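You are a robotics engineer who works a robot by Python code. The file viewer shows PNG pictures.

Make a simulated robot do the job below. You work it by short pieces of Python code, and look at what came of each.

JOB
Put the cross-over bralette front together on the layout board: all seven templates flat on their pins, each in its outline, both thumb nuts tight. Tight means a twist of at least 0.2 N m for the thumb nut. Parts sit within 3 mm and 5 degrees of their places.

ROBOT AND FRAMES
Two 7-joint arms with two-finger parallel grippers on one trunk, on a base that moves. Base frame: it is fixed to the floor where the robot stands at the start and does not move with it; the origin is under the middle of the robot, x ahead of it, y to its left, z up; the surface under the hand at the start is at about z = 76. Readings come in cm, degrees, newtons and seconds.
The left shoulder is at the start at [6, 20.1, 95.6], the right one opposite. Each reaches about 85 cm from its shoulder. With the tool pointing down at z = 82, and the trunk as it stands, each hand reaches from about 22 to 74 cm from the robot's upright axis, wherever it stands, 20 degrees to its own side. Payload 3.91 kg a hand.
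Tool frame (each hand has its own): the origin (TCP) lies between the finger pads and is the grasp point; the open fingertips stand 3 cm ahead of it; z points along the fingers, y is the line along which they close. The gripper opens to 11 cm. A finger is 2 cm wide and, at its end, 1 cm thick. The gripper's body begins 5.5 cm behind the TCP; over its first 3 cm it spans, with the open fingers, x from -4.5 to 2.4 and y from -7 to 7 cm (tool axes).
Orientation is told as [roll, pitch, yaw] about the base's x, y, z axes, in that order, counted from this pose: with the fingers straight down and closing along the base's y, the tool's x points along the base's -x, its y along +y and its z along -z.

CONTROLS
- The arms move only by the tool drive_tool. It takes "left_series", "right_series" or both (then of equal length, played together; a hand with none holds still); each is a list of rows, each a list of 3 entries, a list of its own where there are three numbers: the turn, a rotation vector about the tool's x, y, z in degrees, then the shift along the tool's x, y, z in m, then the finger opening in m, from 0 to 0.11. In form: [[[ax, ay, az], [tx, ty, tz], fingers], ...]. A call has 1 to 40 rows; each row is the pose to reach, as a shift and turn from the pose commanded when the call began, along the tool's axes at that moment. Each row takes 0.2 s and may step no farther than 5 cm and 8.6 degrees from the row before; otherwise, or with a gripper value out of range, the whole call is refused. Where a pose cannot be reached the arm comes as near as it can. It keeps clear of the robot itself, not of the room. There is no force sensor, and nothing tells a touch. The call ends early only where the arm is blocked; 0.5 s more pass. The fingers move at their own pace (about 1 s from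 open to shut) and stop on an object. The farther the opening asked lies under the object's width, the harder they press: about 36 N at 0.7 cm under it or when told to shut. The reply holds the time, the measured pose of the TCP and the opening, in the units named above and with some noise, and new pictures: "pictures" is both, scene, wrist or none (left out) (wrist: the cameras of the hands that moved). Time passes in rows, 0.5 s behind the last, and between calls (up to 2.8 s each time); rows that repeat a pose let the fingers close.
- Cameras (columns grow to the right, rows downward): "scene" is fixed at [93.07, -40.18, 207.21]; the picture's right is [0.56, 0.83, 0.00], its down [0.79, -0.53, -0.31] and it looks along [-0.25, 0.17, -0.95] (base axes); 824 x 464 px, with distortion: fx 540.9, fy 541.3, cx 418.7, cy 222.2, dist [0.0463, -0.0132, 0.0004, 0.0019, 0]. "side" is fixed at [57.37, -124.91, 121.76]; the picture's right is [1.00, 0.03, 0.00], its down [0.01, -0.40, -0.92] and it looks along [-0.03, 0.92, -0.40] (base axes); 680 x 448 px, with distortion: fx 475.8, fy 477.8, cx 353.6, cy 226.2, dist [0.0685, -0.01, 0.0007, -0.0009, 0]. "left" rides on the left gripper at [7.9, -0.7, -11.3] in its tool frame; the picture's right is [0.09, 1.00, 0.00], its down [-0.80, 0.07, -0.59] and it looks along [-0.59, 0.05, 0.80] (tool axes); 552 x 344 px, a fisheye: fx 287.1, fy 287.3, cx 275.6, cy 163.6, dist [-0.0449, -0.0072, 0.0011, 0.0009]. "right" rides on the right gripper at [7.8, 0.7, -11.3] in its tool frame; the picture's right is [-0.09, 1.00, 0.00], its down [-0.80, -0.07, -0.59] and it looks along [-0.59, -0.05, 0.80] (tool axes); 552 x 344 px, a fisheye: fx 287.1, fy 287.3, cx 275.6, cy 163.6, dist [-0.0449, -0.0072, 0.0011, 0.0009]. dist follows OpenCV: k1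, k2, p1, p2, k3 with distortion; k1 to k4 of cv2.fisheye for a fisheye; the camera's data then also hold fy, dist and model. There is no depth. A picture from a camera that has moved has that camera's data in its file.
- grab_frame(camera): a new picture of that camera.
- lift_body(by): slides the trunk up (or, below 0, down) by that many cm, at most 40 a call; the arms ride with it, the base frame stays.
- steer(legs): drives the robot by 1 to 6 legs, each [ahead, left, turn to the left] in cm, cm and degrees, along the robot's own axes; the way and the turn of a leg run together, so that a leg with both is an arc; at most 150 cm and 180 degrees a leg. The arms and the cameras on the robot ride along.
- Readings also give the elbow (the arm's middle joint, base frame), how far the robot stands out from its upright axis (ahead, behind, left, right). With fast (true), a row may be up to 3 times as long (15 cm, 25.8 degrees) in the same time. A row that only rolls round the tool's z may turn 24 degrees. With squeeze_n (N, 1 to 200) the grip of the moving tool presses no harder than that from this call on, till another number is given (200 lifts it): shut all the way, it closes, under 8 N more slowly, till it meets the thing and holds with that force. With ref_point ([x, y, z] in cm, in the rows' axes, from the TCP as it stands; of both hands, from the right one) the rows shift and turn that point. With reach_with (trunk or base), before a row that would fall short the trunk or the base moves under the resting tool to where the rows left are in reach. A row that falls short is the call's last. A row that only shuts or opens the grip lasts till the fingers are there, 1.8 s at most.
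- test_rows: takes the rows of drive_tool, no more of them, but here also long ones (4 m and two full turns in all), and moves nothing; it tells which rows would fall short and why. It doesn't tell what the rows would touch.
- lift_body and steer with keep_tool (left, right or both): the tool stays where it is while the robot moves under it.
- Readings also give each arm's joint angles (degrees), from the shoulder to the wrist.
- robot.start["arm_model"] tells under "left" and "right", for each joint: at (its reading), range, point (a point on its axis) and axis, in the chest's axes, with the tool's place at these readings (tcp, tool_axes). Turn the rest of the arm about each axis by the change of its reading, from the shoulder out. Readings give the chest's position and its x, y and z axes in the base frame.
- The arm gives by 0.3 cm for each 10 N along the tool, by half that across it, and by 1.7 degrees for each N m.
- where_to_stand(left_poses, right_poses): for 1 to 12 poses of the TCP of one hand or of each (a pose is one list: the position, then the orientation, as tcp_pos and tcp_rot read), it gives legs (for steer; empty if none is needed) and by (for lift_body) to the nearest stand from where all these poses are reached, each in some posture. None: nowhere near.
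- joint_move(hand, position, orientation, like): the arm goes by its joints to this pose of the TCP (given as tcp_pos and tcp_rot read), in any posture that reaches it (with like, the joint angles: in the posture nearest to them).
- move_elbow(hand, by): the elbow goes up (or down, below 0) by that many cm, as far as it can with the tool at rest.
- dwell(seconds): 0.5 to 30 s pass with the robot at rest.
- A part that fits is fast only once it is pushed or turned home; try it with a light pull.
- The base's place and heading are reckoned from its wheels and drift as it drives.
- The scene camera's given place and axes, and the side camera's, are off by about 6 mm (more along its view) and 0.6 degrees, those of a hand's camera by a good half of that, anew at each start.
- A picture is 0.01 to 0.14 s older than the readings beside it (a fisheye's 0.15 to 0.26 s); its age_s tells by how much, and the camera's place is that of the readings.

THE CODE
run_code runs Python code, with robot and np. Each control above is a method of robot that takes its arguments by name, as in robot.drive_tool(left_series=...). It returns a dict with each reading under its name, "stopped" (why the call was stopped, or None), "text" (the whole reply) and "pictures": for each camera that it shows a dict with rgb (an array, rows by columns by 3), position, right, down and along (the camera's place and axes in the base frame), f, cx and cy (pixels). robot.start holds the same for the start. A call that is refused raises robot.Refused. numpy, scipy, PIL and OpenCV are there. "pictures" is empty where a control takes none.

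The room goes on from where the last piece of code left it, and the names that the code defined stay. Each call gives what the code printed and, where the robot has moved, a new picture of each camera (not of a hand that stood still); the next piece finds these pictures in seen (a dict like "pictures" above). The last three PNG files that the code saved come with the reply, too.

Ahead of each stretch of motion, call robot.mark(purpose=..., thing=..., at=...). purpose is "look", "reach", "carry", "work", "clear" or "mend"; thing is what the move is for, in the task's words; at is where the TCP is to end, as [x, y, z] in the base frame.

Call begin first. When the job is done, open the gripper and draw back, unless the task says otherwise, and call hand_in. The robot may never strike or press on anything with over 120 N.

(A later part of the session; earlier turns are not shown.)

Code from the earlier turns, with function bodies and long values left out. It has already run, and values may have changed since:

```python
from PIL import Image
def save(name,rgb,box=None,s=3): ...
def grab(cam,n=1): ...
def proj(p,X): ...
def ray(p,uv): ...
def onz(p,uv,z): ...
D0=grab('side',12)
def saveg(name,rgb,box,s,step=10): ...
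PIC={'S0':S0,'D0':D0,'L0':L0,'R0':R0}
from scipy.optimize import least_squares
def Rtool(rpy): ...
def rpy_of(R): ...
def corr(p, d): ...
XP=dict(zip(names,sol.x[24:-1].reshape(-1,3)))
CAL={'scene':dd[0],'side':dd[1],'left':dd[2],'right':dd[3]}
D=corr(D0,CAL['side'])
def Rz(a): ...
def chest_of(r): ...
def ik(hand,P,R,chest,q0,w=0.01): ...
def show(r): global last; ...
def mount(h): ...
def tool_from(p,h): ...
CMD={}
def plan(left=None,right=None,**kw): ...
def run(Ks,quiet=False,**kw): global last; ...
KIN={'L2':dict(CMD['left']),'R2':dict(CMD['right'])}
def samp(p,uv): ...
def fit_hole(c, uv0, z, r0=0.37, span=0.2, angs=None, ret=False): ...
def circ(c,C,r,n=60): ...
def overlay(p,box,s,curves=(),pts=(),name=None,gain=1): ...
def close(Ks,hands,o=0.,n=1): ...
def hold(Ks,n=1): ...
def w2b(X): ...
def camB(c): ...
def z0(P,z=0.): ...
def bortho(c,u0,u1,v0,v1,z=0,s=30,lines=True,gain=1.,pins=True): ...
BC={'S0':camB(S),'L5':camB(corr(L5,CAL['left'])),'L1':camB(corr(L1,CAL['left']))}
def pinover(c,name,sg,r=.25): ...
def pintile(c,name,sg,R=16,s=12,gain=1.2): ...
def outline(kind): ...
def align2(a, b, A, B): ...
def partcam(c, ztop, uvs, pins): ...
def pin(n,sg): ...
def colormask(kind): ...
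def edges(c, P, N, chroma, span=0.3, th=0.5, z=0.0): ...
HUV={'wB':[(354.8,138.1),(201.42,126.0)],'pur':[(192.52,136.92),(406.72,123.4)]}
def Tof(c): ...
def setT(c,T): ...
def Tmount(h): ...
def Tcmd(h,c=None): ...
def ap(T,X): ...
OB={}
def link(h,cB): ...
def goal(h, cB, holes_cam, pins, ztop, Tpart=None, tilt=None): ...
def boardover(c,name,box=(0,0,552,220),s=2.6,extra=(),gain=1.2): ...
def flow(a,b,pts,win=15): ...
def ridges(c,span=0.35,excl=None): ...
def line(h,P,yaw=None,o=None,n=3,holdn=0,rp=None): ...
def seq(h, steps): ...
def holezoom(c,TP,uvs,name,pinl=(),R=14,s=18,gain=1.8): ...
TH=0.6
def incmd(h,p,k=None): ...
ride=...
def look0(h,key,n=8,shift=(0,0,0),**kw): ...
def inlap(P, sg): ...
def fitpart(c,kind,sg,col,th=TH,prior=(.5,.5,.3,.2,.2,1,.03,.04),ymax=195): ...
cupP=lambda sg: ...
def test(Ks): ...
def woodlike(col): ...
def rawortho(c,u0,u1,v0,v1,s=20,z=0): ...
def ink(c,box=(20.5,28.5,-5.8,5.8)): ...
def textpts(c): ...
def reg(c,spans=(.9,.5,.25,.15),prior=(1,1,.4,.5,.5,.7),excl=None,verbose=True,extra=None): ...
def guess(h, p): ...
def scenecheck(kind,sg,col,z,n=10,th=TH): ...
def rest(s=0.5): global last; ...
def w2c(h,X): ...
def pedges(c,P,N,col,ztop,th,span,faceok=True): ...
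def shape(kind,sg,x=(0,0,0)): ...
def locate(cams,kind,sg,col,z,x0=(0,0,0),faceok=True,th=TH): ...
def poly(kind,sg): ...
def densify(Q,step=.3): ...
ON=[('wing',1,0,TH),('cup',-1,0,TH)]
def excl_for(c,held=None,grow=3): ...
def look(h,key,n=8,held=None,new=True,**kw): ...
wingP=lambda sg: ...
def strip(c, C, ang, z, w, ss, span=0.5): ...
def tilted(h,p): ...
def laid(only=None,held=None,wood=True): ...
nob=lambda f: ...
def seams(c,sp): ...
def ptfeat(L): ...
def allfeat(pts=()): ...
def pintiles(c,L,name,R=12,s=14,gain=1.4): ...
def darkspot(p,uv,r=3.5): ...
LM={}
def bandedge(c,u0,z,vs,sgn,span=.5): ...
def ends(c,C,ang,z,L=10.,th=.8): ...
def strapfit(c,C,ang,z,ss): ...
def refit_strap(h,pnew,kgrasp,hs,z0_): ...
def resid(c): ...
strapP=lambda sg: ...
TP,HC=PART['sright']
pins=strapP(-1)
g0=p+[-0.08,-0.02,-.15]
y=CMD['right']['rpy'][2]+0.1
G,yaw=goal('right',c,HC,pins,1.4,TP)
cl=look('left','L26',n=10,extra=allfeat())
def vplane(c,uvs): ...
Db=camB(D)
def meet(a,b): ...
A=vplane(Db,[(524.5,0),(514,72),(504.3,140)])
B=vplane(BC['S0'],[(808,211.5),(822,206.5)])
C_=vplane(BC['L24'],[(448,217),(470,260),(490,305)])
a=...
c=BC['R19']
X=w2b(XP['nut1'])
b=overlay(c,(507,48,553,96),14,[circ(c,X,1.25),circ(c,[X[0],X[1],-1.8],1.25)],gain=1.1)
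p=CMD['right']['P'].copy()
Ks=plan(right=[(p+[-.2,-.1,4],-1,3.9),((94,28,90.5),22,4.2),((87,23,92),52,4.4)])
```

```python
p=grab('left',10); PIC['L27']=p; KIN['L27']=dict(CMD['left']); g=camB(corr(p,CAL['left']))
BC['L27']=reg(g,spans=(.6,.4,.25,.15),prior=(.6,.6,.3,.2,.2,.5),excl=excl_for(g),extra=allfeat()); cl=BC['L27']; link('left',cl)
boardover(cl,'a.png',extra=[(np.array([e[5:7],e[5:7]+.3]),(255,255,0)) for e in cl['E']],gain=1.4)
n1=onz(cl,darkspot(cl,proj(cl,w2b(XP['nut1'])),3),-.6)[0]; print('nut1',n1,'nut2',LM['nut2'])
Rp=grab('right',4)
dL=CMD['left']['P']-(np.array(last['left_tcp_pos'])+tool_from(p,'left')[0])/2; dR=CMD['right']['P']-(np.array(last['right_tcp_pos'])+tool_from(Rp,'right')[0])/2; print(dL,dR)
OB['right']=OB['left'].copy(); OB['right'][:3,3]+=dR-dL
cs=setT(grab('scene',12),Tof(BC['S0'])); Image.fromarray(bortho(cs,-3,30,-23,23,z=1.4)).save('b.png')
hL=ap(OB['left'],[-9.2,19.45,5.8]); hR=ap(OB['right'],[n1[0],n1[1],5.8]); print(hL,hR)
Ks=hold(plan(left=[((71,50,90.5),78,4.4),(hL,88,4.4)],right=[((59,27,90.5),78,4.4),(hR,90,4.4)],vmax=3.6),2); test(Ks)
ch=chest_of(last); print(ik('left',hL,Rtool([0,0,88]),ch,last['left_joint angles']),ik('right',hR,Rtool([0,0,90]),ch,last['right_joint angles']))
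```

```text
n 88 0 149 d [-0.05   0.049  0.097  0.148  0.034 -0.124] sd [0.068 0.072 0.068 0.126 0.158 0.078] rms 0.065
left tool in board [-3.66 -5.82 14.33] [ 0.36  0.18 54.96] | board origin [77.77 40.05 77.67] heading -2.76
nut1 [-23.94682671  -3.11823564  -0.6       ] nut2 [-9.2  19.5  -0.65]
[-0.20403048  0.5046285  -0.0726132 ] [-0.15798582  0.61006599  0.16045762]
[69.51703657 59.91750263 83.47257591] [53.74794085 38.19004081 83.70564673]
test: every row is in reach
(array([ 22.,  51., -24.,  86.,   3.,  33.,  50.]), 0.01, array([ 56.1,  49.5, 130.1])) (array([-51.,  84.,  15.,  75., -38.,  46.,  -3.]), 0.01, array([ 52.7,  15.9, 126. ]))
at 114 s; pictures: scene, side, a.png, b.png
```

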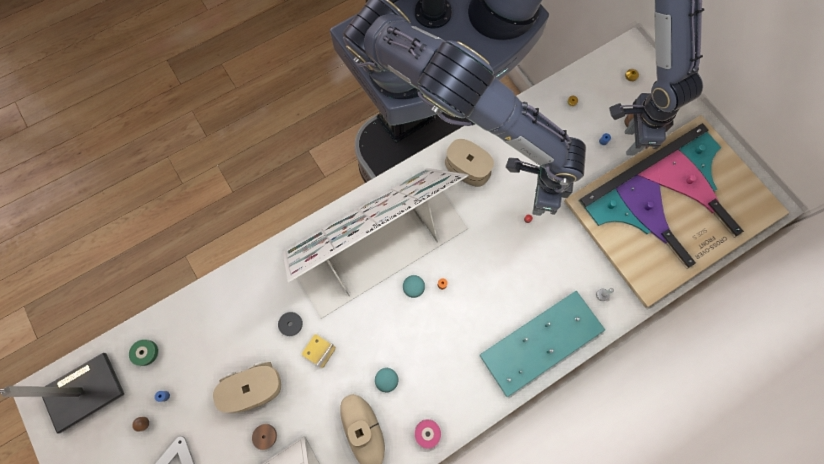

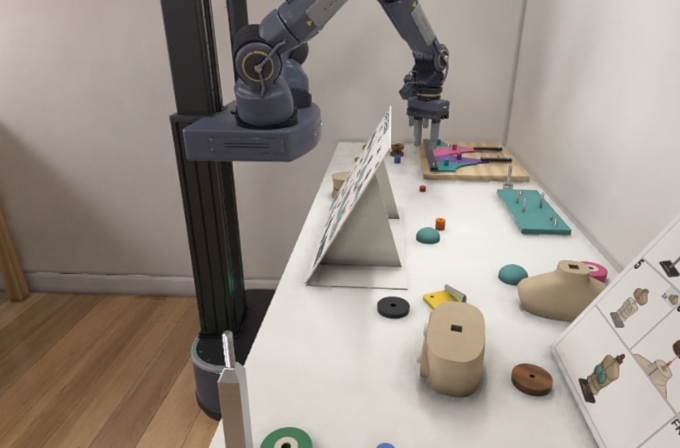

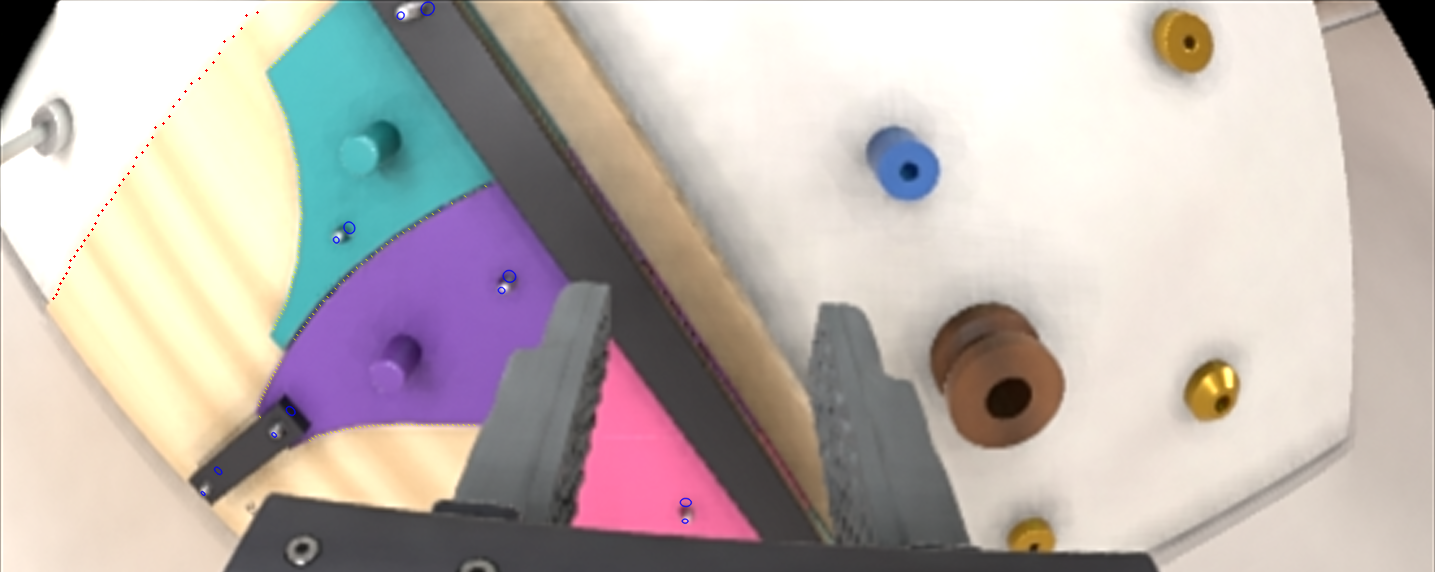

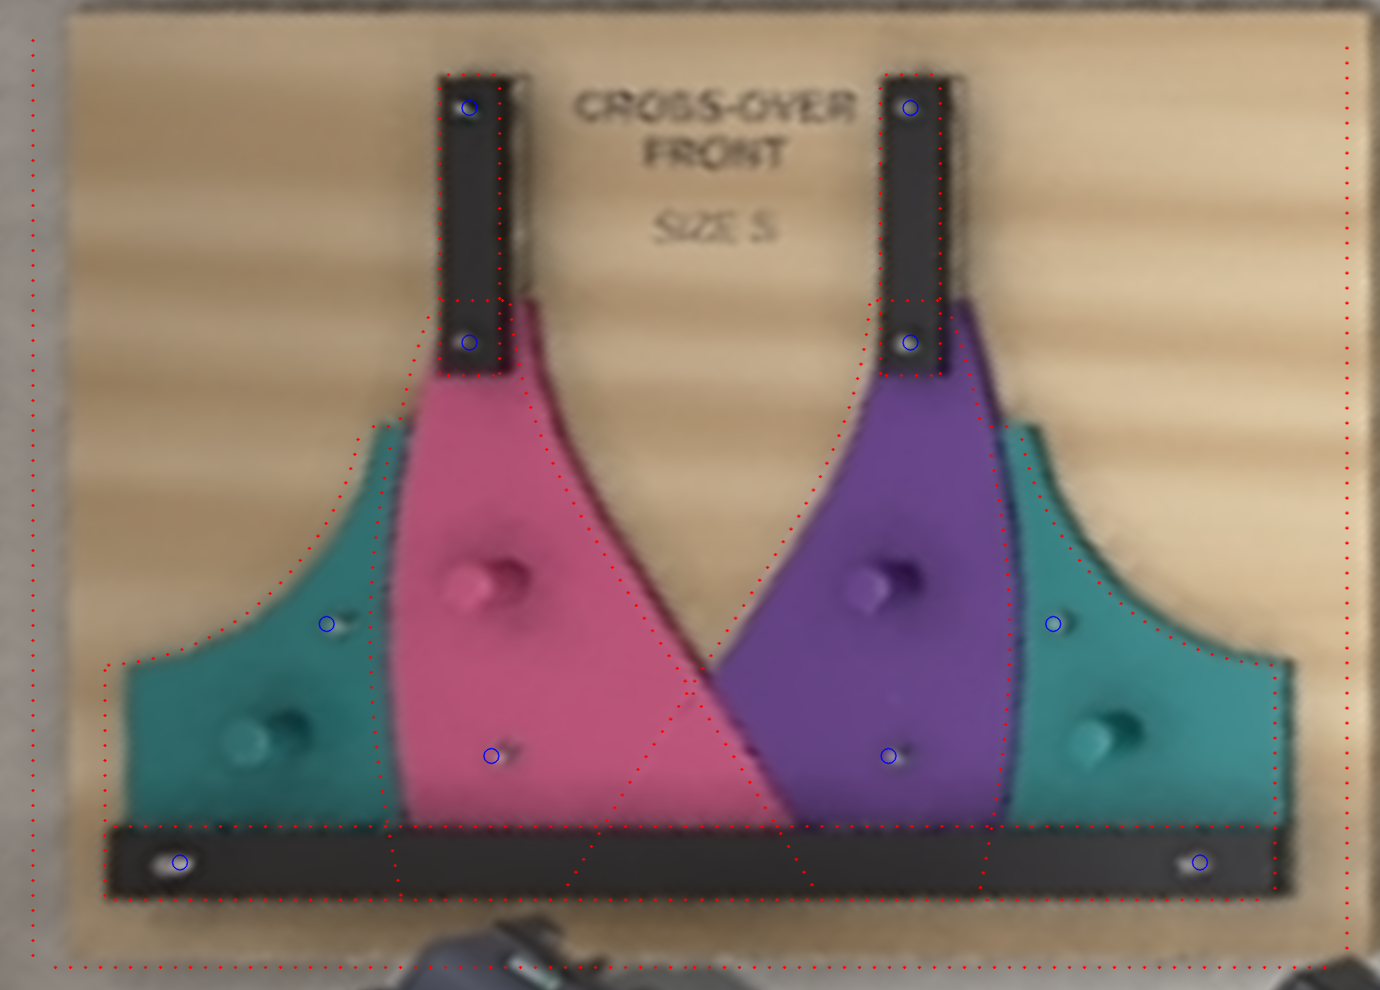

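```python
robot.mark(purpose='reach',thing='the two thumb nuts',at=[float(hR[0]),float(hR[1]),79.3])
r=run(Ks)
L28=grab('left',10); R27=grab('right',10); PIC.update(L28=L28,R27=R27); KIN.update(L28=dict(CMD['left']),R27=dict(CMD['right']))
Image.fromarray(np.hstack([saveg(None,L28['rgb'],(230,60,320,150),8,10),saveg(None,R27['rgb'],(235,60,325,150),8,10)])).save('a.png')
```

```text
rows 16 stopped None t 118.4 chest [25.46, 13.24, 113.66]
left cmd [69.52 59.92 83.47] [ 0.  0. 88.] | cam [69.54 59.34 83.48] [ 0.22 -0.05 88.31] | read [69.44, 59.34, 83.48] [0.2, 0.2, 88.3] open 4.35 
   q [20.6, 50.7, -24.7, 87.9, 4.5, 32.4, 50.5] elbow [56.09, 48.68, 130.53]
right cmd [53.75 38.19 83.71] [ 0.  0. 90.] | cam [53.84 37.46 83.77] [ 0.16 -0.09 89.75] | read [53.94, 37.61, 83.72] [0.2, 0.1, 89.7] open 4.38 
   q [-47.0, 83.9, 19.7, 76.8, -45.3, 47.6, 1.2] elbow [54.03, 14.53, 125.25]
at 118 s; pictures: scene, right, left, side, a.png
```

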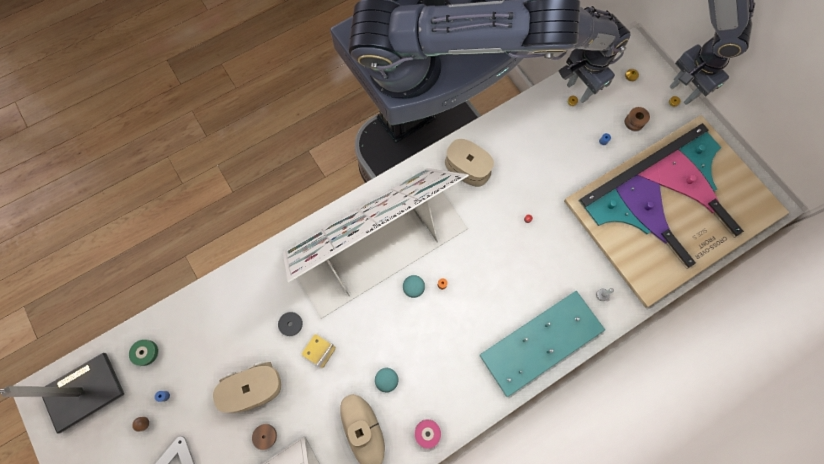

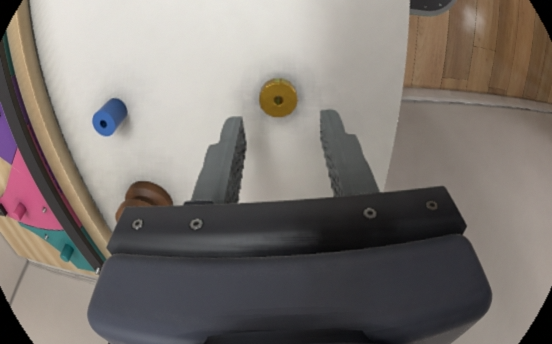

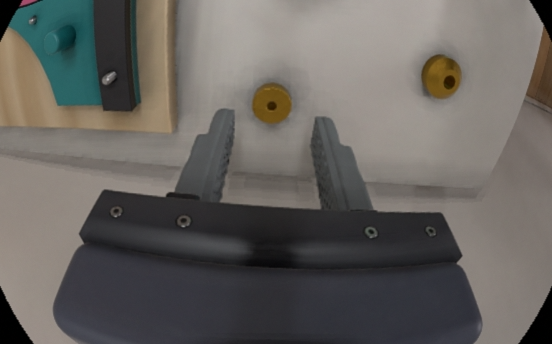

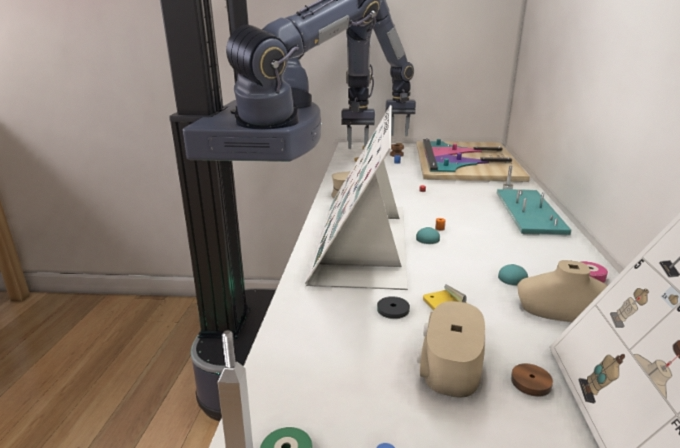

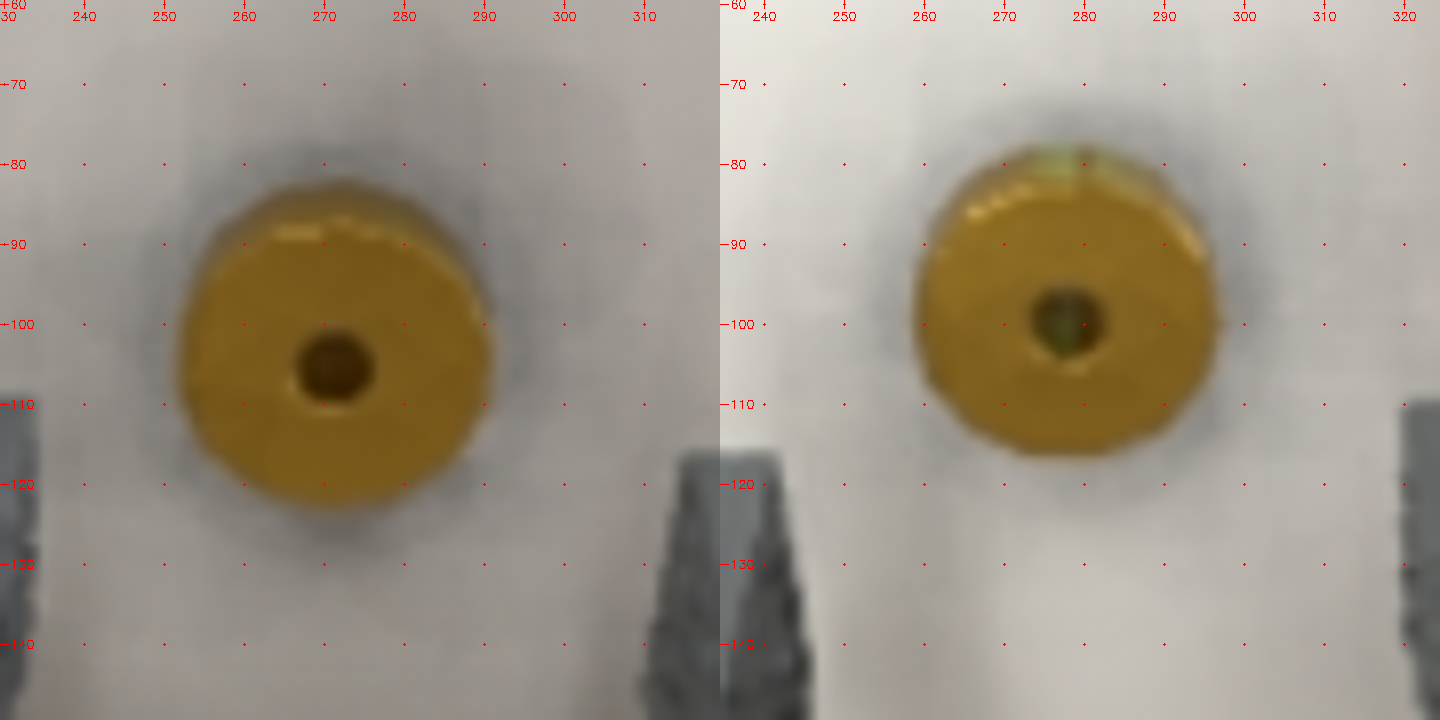

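```python
def tipover(p,h,o,box,s=9,g=1.3):
    c=setT(p,Tmount(h)); cur=[]
    for sy in (1,-1):
        Q=np.array([[1,sy*(o/2+1),3],[1,sy*o/2,3],[-1,sy*o/2,3],[-1,sy*o/2,.5]]); cur.append(proj(c,Q)); cur.append(proj(c,np.array([[1,sy*o/2,3],[1,sy*o/2,.5]])))
    return overlay(p,box,s,cur,gain=g)
Image.fromarray(np.vstack([tipover(L28,'left',4.35,(200,100,350,160)),tipover(R27,'right',4.38,(205,100,355,160),g=1.1)])).save('a.png')
ST={'E1':['L6','L7','L8','L9','L10','R6'],'E2':['L13','R7','R8','R9','R10','R11','L15','L16','R14','R15','R16','L18','R19','R20','R21'],'F':['L23','R24','L24','L25','R25','R26','L26'],'G':['L27']}
hand=lambda k:'left' if k[0]=='L' else 'right'
def fres(x,ver=False):
    e={'left':x[:3],'right':x[3:6]}; r=[x[:6]/.2]
    for j,(s_,ks) in enumerate(ST.items()):
        t=x[6+4*j:10+4*j]
        for k in ks:
            h=hand(k); Tt=Tof(BC[k])@np.linalg.inv(Tmount(h)); P_,R_=tool_from(PIC[k],h)
            q=Rz(t[3])@ap(Tt,e[h]+[0,0,2.5])+t[:3]-(P_+R_@[0,0,2.5]); dy=(rpy_of(Tt[:3,:3])[2]+t[3]-rpy_of(R_)[2]+180)%360-180
            r.append(np.r_[q/.1,dy/.3])
            if ver: print(k,q.round(2),round(dy,2),end='; ')
    return np.concatenate(r)
s=least_squares(fres,np.r_[np.zeros(6),[77.8,39.6,77.8,-2.3]*4],loss='soft_l1'); fres(s.x,True); print('\n',s.x.round(3),np.sqrt(np.diag(np.linalg.inv(s.jac.T@s.jac)))[:6].round(3))
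```

```text
L6 [-0.11 -0.07 -0.09] -0.13; L7 [ 0.01 -0.03 -0.03] -0.13; L8 [ 0.02  0.01 -0.01] -0.09; L9 [-0.03 -0.08  0.16] -0.11; L10 [-0.02  0.04 -0.06] -0.1; R6 [0.26 0.26 0.12] -0.14; L13 [-0.3  -0.12 -0.02] -0.04; R7 [-0.52  0.03  0.06] -0.07; R8 [-0.07  0.06 -0.01] 0.03; R9 [ 0.13  0.17 -0.14] -0.23; R10 [ 0.07 -0.07 -0.02] 0.12; R11 [0.09 0.03 0.04] 0.03; L15 [-0.1  -0.17 -0.  ] -0.01; L16 [-0.02 -0.07  0.04] 0.15; R14 [0.07 0.05 0.01] -0.07; R15 [0.04 0.02 0.08] -0.22; R16 [ 0.02  0.16 -0.05] -0.65; L18 [-0.01 -0.04  0.03] -0.24; R19 [0.01 0.07 0.03] 0.32; R20 [ 0.05 -0.17 -0.03] 0.27; R21 [-0.03 -0.01 -0.07] 0.3; L23 [-0.02 -0.    0.01] 0.17; R24 [-0.01  0.02  0.1 ] -0.38; L24 [-0.08  0.06  0.11] 0.13; L25 [ 0.06  0.05 -0.03] 0.09; R25 [ 0.18 -0.05 -0.12] -0.16; R26 [ 0.04 -0.03 -0.01] -0.13; L26 [-0.18 -0.04 -0.05] -0.22; L27 [-0.  0.  0.] 0.0; 
 [ 0.149  0.079 -0.096 -0.235  0.047  0.106 78.027 39.622 77.768 -2.332 77.696 39.594 77.748 -2.37  77.783 39.699 77.789 -2.404 78.066 39.601 77.591 -2.357] [0.062 0.057 0.169 0.04  0.036 0.169]
at 118 s; pictures: a.png
```

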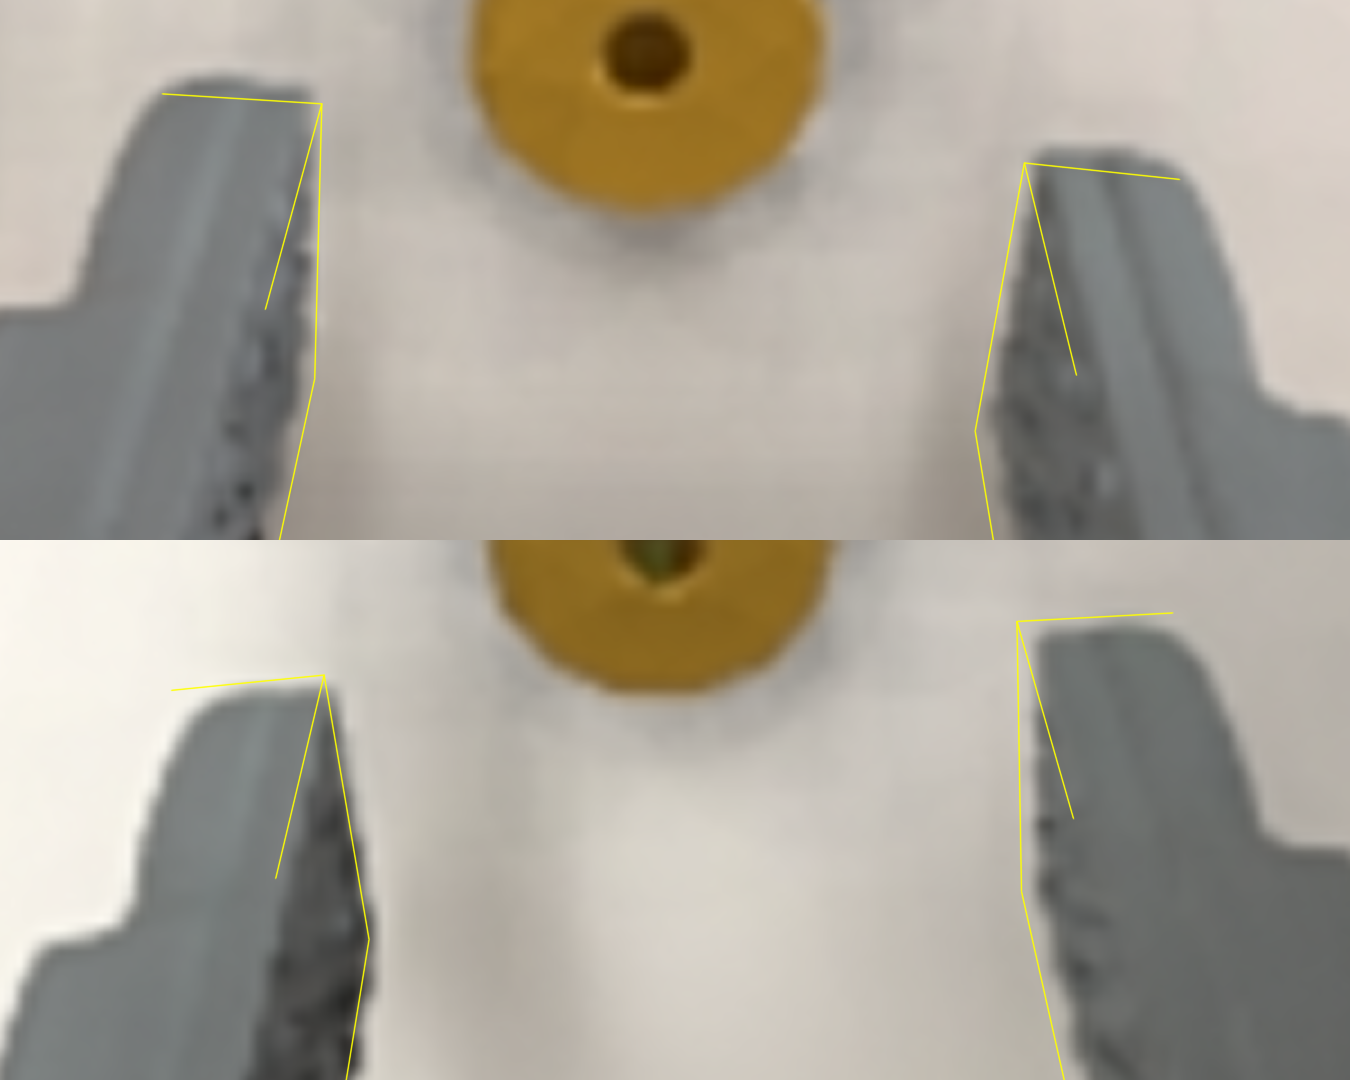

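```python
AX={'left':np.array([0.12,0.04]),'right':np.array([-0.15,0.07])}
ims=[]
for h,key,uv in (('left','L28',(271.3,105.5)),('right','R27',(278,99.8))):
    p=grab(h,10); c=incmd(h,p)
    q,C,r,sd=fit_hole(c,uv,77.1,r0=0.32,span=0.18)
    axw=ap(Tcmd(h),[AX[h][0],AX[h][1],0])
    print(h,q,C,r,sd,'axis',axw, 'diff',C[:2]-axw[:2])
    cur=[circ(c,C,r),circ(c,C,1.3),(circ(c,[C[0],C[1],75.9],1.3),(0,255,255))]
    ims.append(overlay(c,(176,30,376,200),4,cur,[proj(c,np.r_[axw[:2],77.1])]))
Image.fromarray(np.hstack(ims)).save('n.png')
save('l.png',grab('left',4)['rgb'],s=2); save('r.png',grab('right',4)['rgb'],s=2)
```

```text
left [271.3963256  105.49902457] [69.63950313 59.96392853 77.1       ] 0.3188610364368029 0.009216803739878644 axis [69.47287299 59.79897171 83.47257591] diff [0.16663014 0.16495682]
right [278.0235735   99.79341113] [53.84972662 38.05797917 77.1       ] 0.31690061612731296 0.012272212329890132 axis [53.67794085 38.34004081 83.70564673] diff [ 0.17178577 -0.28206164]
at 118 s; pictures: n.png, l.png, r.png
```

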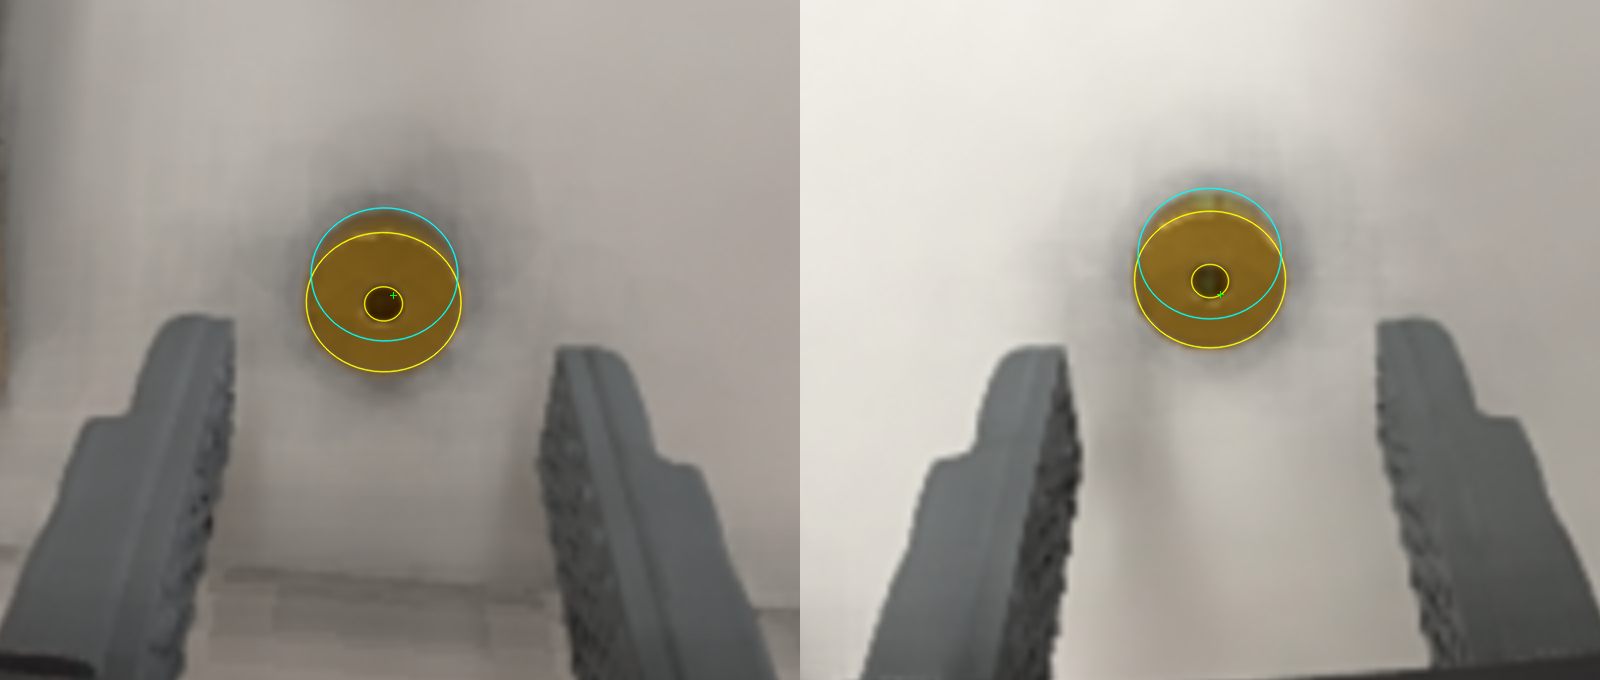

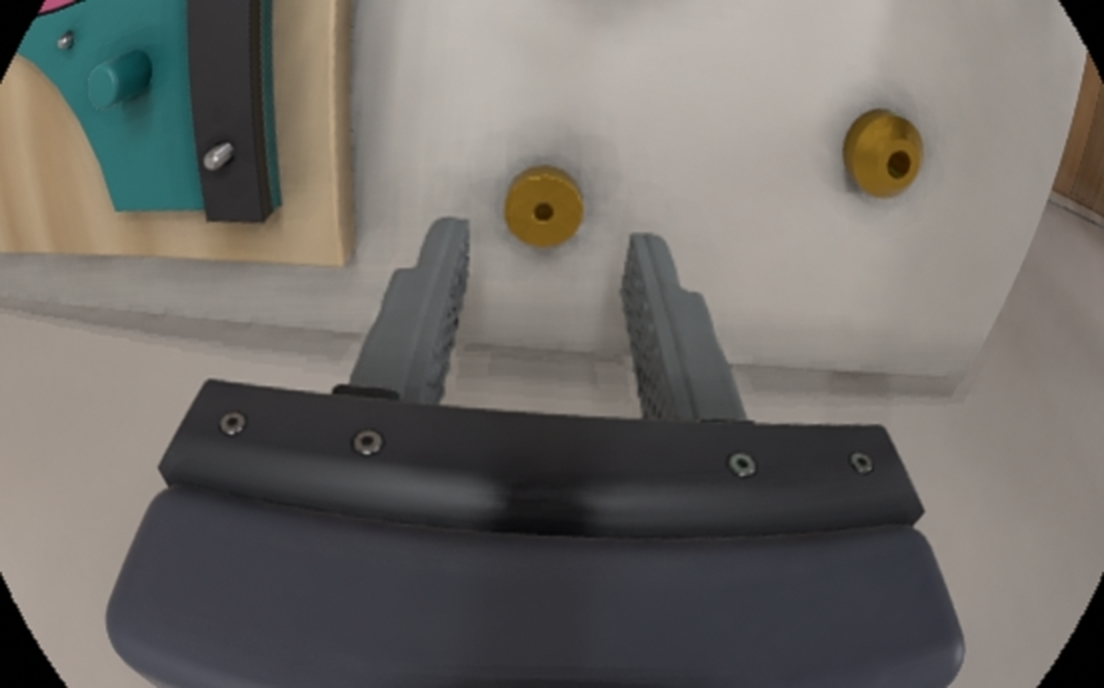

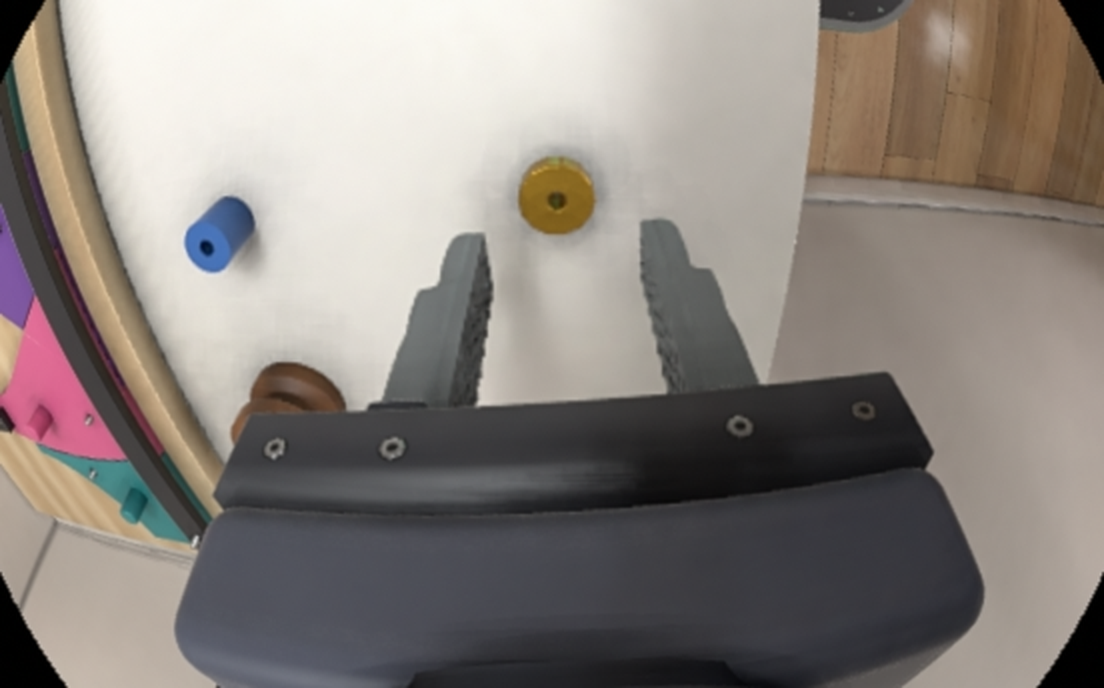

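```python
PN={}
def nutfit(c,C0,H=1.2,R=1.3,free=('x','y','z'),angs=None,span=.2,verbose=True,hole=None):
    # silhouette of a standing cylinder: top rim on the far side, bottom rim on the near side
    x=np.r_[C0,R,H].astype(float); o=np.asarray(c['position'])
    for it in range(4):
        A=np.radians(np.arange(0,360,5.)); d=np.stack([np.cos(A),np.sin(A),0*A],-1)
        tc=(o-x[:3])[:2]; tc/=np.linalg.norm(tc); cs=d[:,:2]@tc
        dz=np.where(cs>0.1,-x[4],0.); ok=np.abs(cs-0.1)>.15
        if angs is not None: ok&=angs(cs)
        rr=np.linspace(x[3]-span,x[3]+span,41)
        X=x[:3]+d[:,None]*rr[None,:,None]; X[...,2]+=dz[:,None]
        col=samp(c,proj(c,X)); g=col[...,2]/col.sum(-1)
        g2=col[...,2]
        uv=[];bot=[]
        for i in np.where(ok)[0]:
            a,b=g2[i,:4].mean(),g2[i,-4:].mean()
            if b-a<15: continue
            k=np.where(g2[i]<(a+b)/2)[0]
            if not len(k) or k[-1]>=40: continue
            k=k[-1]; r=rr[k]+(rr[1]-rr[0])*((a+b)/2-g2[i,k])/(g2[i,k+1]-g2[i,k])
            uv.append(proj(c,x[:3]+d[i]*r+[0,0,dz[i]])); bot.append(dz[i]<0)
        uv=np.array(uv); bot=np.array(bot); w=ray(c,uv); idx=[['x','y','z','R','H'].index(k) for k in free]
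        def f(v):
            y=x.copy(); y[idx]=v; z=y[2]-bot*y[4]; P=o+w*((z-o[2])/w[:,2])[:,None]
            e=np.hypot(P[:,0]-y[0],P[:,1]-y[1])-y[3]
            if hole is not None: e=np.r_[e,3*(onz(c,hole,y[2])[0,:2]-y[:2])]
            return e
        s=least_squares(f,x[idx],loss='soft_l1',f_scale=.015); x[idx]=s.x
    if verbose: print('nut',x.round(3),'n',len(uv),'rms',np.std(s.fun).round(3))
    return x
for h,uv in (('left',(271.4,105.5)),('right',(278,99.8))):
    p=grab(h,12); PN[h]=p
    for c in (incmd(h,p),tilted(h,p)):
        q,C,r,sd=fit_hole(c,uv,77.1,r0=0.32,span=0.18)
        print(h,C.round(3)); nutfit(c,C,free=('x','y','R','H'),hole=q)
print(last['text'])
```

```text
left [69.639 59.964 77.1  ]
nut [69.646 59.982 77.1    1.323  1.013] n 65 rms 0.012
left [69.616 59.957 77.1  ]
nut [69.621 59.973 77.1    1.324  1.009] n 65 rms 0.012
right [53.85  38.057 77.1  ]
nut [53.858 38.071 77.1    1.316  0.963] n 65 rms 0.013
right [53.829 38.057 77.1  ]
nut [53.836 38.07  77.1    1.316  0.962] n 65 rms 0.013
time: 118.4
left_tcp_pos: [69.44, 59.34, 83.48]
left_tcp_rot: [0.2, 0.2, 88.3]
left_opening: 4.35
left_joint angles: [20.6, 50.7, -24.7, 87.9, 4.5, 32.4, 50.5]
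left_elbow: [56.09, 48.68, 130.53]
right_tcp_pos: [53.94, 37.61, 83.72]
right_tcp_rot: [0.2, 0.1, 89.7]
right_opening: 4.38
right_joint angles: [-47.0, 83.9, 19.7, 76.8, -45.3, 47.6, 1.2]
right_elbow: [54.03, 14.53, 125.25]
left joints allow a turn about the tool's z of: [270.0, -160.0]
right joints allow a turn about the tool's z of: [60.0, -180.0]
trunk travel left (down, up): [-58.0, 1.0]
robot x, y, heading: [25.02, 13.05, -0.6]
stands out: [49.5, 28.7, 52.3, 29.7]
chest position: [25.46, 13.24, 113.66]
chest axes: [[1.0, -0.0081, -0.002], [0.0081, 1.0, -0.0019], [0.002, 0.0018, 1.0]]
at 118 s; pictures: none, as the robot has not moved
```

```python
CAL0={k:v.copy() for k,v in CAL.items()}
for h in ('left','right'):
    m,Rm=mount(h); CAL[h]=CAL[h].copy(); CAL[h][:3]+=Rm.T@(-np.r_[AX[h],0])
KN={h:dict(CMD[h]) for h in ('left','right')}
TG={}; CN={}
for h,uv in (('left',(271.4,105.5)),('right',(278,99.8))):
    c=incmd(h,PN[h]); CN[h]=c
    q,C,r,sd=fit_hole(c,uv,77.03,r0=0.32,span=0.18)
    TG[h]=np.r_[C[0]-0.01,C[1]+0.005,79.22]; print(h,TG[h])
Ks={}
for h in ('left','right'):
    Ks[h]=line(h,TG[h],o=3.6,n=5,holdn=1)[h]
if test(Ks):
    robot.mark(purpose='reach',thing='the two thumb nuts',at=[float(x) for x in TG['left']])
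    run(Ks)
    ims=[]
    for h in ('left','right'):
        p=grab(h,12); PIC['N2'+h]=p; c=incmd(h,p); C=np.r_[CMD[h]['P'][:2],77.03]
        ims.append(overlay(c,(176,70,376,240),4,[circ(c,C,.32),circ(c,C,1.32)]))
    Image.fromarray(np.hstack(ims)).save('n.png')
```

```text
left [69.67248262 60.12016115 79.22      ]
right [53.91227993 37.94313126 79.22      ]
test: every row is in reach
rows 6 stopped None t 119.8 chest [25.47, 13.24, 113.66]
left cmd [69.67 60.12 79.22] [ 0.  0. 88.] | cam [69.52 59.53 79.23] [ 0.35  0.23 88.31] | read [69.61, 59.47, 79.33] [0.5, 0.2, 88.4] open 3.65 
   q [23.4, 56.8, -23.1, 84.4, 5.5, 29.7, 49.7] elbow [57.53, 49.62, 127.13]
right cmd [53.91 37.94 79.22] [ 0.  0. 90.] | cam [53.93 37.38 79.3 ] [ 0.3  -0.11 89.79] | read [54.1, 37.47, 79.1] [0.3, 0.0, 89.8] open 3.68 
   q [-46.8, 89.5, 17.5, 74.4, -46.7, 43.6, 1.3] elbow [54.5, 15.45, 122.47]
at 120 s; pictures: scene, right, left, side, n.png
```

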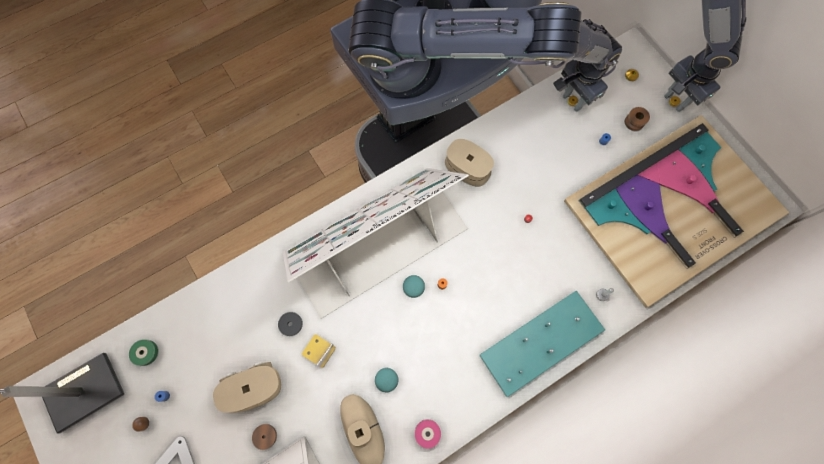

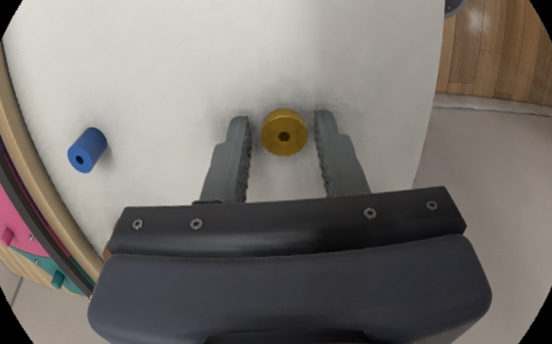

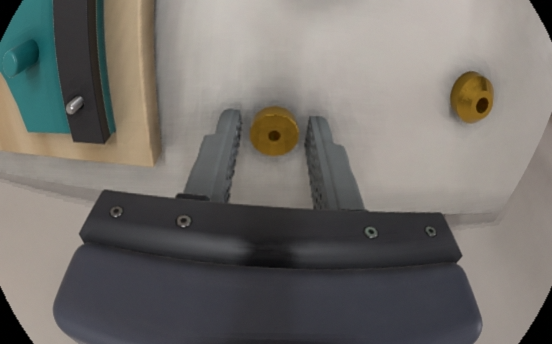

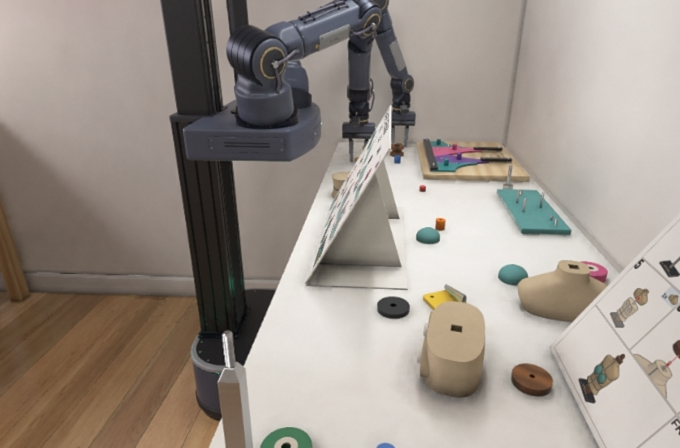

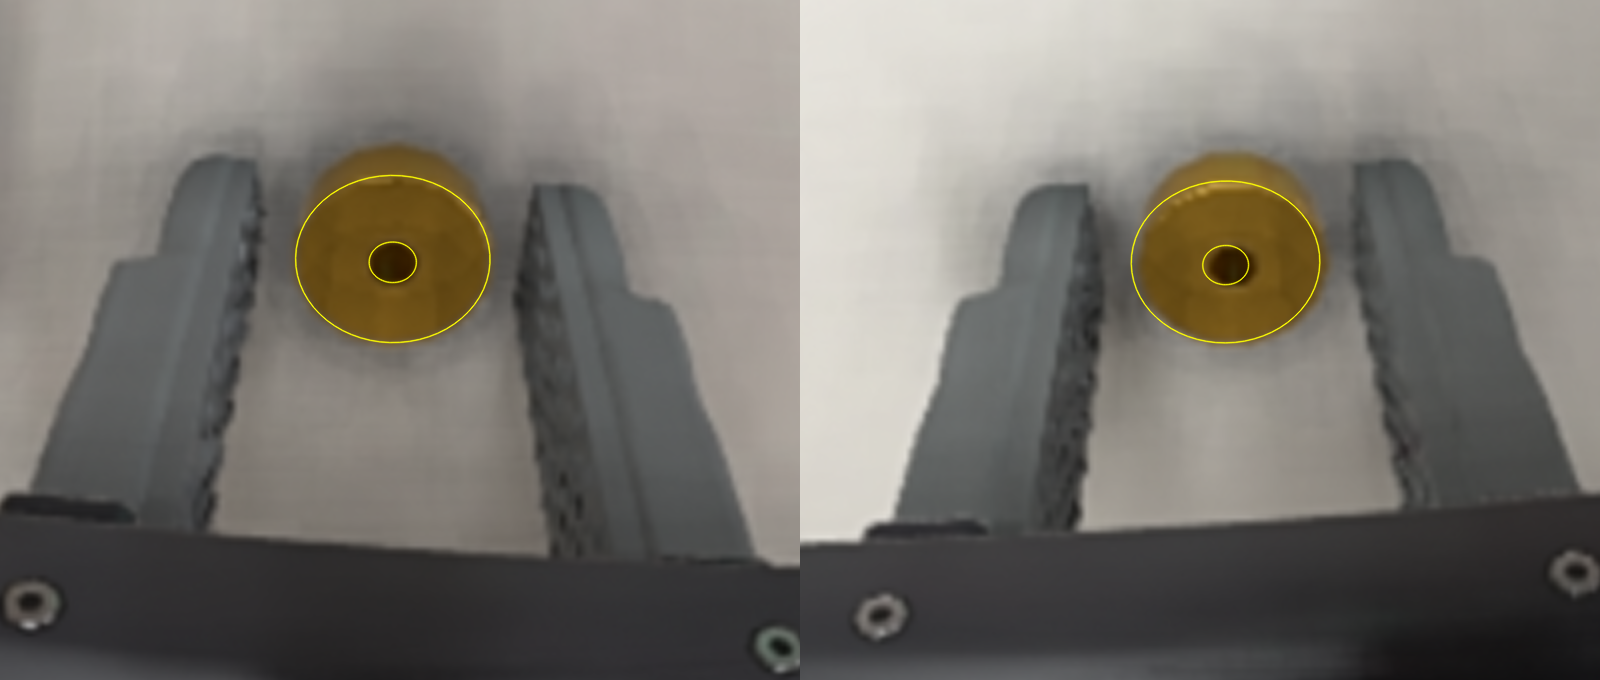

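```python
for h in ('left','right'):
    for z in (76.8,77.03,77.3):
        out=[]
        for c,uv in ((CN[h],{'left':(271.4,105.5),'right':(278,99.8)}[h]),(incmd(h,PIC['N2'+h]),{'left':(274,135),'right':(283.5,135.7)}[h])):
            q,C,r,sd=fit_hole(c,uv,z,r0=0.32,span=0.18)
            x=nutfit(c,C,free=('x','y','R','H'),hole=q,verbose=False,span=.15); out.append(np.r_[x[:2]-CMD[h]['P'][:2],x[3:],r])
        print(h,z,np.round(out,3).tolist())
```

```text
left 76.8 [[0.014, 0.113, 1.349, 1.005, 0.325], [-0.015, 0.158, 1.344, 1.005, 0.329]]
left 77.03 [[0.017, 0.007, 1.332, 0.993, 0.32], [-0.008, 0.022, 1.321, 0.988, 0.324]]
left 77.3 [[0.02, -0.117, 1.311, 0.979, 0.315], [0.0, -0.139, 1.295, 0.969, 0.317]]
right 76.8 [[0.025, 0.101, 1.344, 0.935, 0.322], [-0.09, 0.181, 1.329, 1.014, 0.321]]
right 77.03 [[0.017, 0.001, 1.327, 0.924, 0.318], [-0.095, 0.042, 1.308, 0.998, 0.315]]
right 77.3 [[0.008, -0.117, 1.308, 0.911, 0.313], [-0.101, -0.12, 1.282, 0.978, 0.309]]
at 120 s; pictures: none, as the robot has not moved
```

```python
def sweep(h,P,y0,y1,step=24):
    K=plan(**{h:[(np.r_[CMD[h]['P'][:2],87.],CMD[h]['rpy'][2],None),(np.r_[P[:2],87.],y0,None)]},vmax=12,wmax=25)[h]
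    n=int(np.ceil(abs(y1-y0)/step)); ys=np.linspace(y0,y1,n+1)
    K2=np.array([np.r_[P,0,0,y,2.6] for y in ys])
    print(h,'rows',len(K),'+',len(K2),'yaws',ys.round(0).tolist())
    return test({h:np.vstack([K,K2])})
SL=np.array([79.88,57.09,83.]); SR=np.array([78.4,23.1,83.])
sweep('left',SL,180,-30); sweep('right',SR,180,-130); sweep('right',SR,150,-130)
```

```text
left rows 8 + 10 yaws [180.0, 157.0, 133.0, 110.0, 87.0, 63.0, 40.0, 17.0, -7.0, -30.0]
test: every row is in reach
right rows 8 + 14 yaws [180.0, 156.0, 132.0, 108.0, 85.0, 61.0, 37.0, 13.0, -11.0, -35.0, -58.0, -82.0, -106.0, -130.0]
test: right hand would fall short: row 21, 22 (row 21: joint 7 at its end (1 is at the shoulder); short by 0.0 cm and 18.0 degrees; another posture of the arm reaches the last pose; with reach_with the robot looks for a place from which the rows are in reach)
right rows 7 + 13 yaws [150.0, 127.0, 103.0, 80.0, 57.0, 33.0, 10.0, -13.0, -37.0, -60.0, -83.0, -107.0, -130.0]
test: right hand would fall short: row 19, 20 (row 19: joint 7 at its end (1 is at the shoulder); short by 0.2 cm and 17.0 degrees; another posture of the arm reaches the last pose; with reach_with the robot looks for a place from which the rows are in reach)
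at 120 s; pictures: scene, side
```

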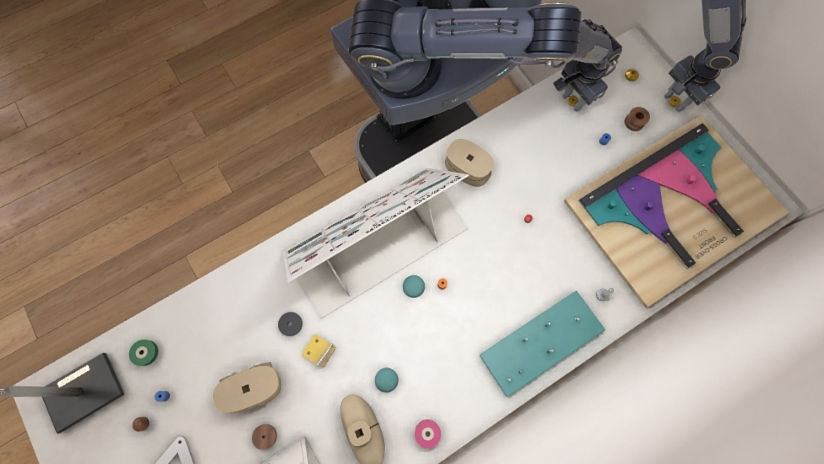

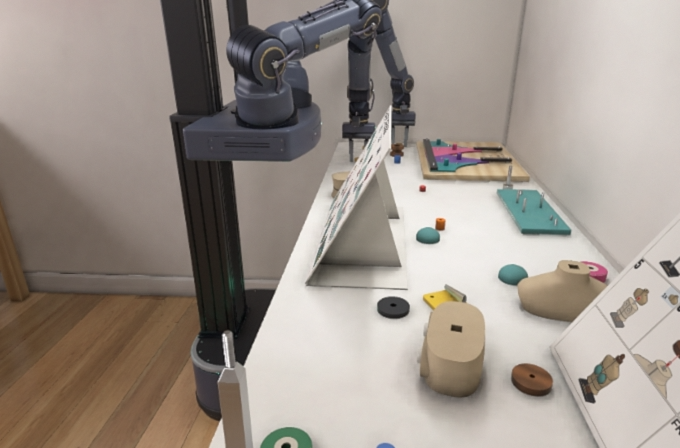

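```python
Ks={'left':line('left',CMD['left']['P']+[0,0.06,-0.1],n=1)['left'],'right':line('right',CMD['right']['P']+[-0.05,0.07,-0.1],n=1)['right']}
Ks=close(Ks,('left','right'),o=0.,n=2)
if test(Ks):
    robot.mark(purpose='reach',thing='the two thumb nuts',at=[float(x) for x in Ks['left'][-1,:3]])
    run(Ks,squeeze_n=20)
    ims=[]
    for h in ('left','right'):
        p=grab(h,12); PIC['N3'+h]=p; c=incmd(h,p); C=np.r_[CMD[h]['P'][:2],76.95]
        ims.append(overlay(c,(176,70,376,240),4,[circ(c,C,.32),circ(c,C,1.32)]))
    Image.fromarray(np.hstack(ims)).save('n.png')
```

```text
test: every row is in reach
rows 3 stopped None t 121.3 chest [25.44, 13.23, 113.66]
left cmd [69.67 60.18 79.12] [ 0.  0. 88.] | cam [69.55 59.48 79.19] [ 0.46  0.18 88.38] | read [69.62, 59.54, 79.16] [0.5, 0.2, 88.4] open 2.62 
   q [23.6, 57.0, -23.1, 84.0, 5.6, 29.8, 49.6] elbow [57.68, 49.77, 126.89]
right cmd [53.86 38.01 79.12] [ 0.  0. 90.] | cam [54.1  37.33 79.11] [ 0.43  0.08 89.77] | read [54.13, 37.41, 79.1] [0.6, 0.2, 89.8] open 2.6 
   q [-46.8, 89.8, 17.6, 73.9, -46.5, 44.0, 1.0] elbow [54.47, 15.62, 122.08]
at 121 s; pictures: scene, right, left, side, n.png
```

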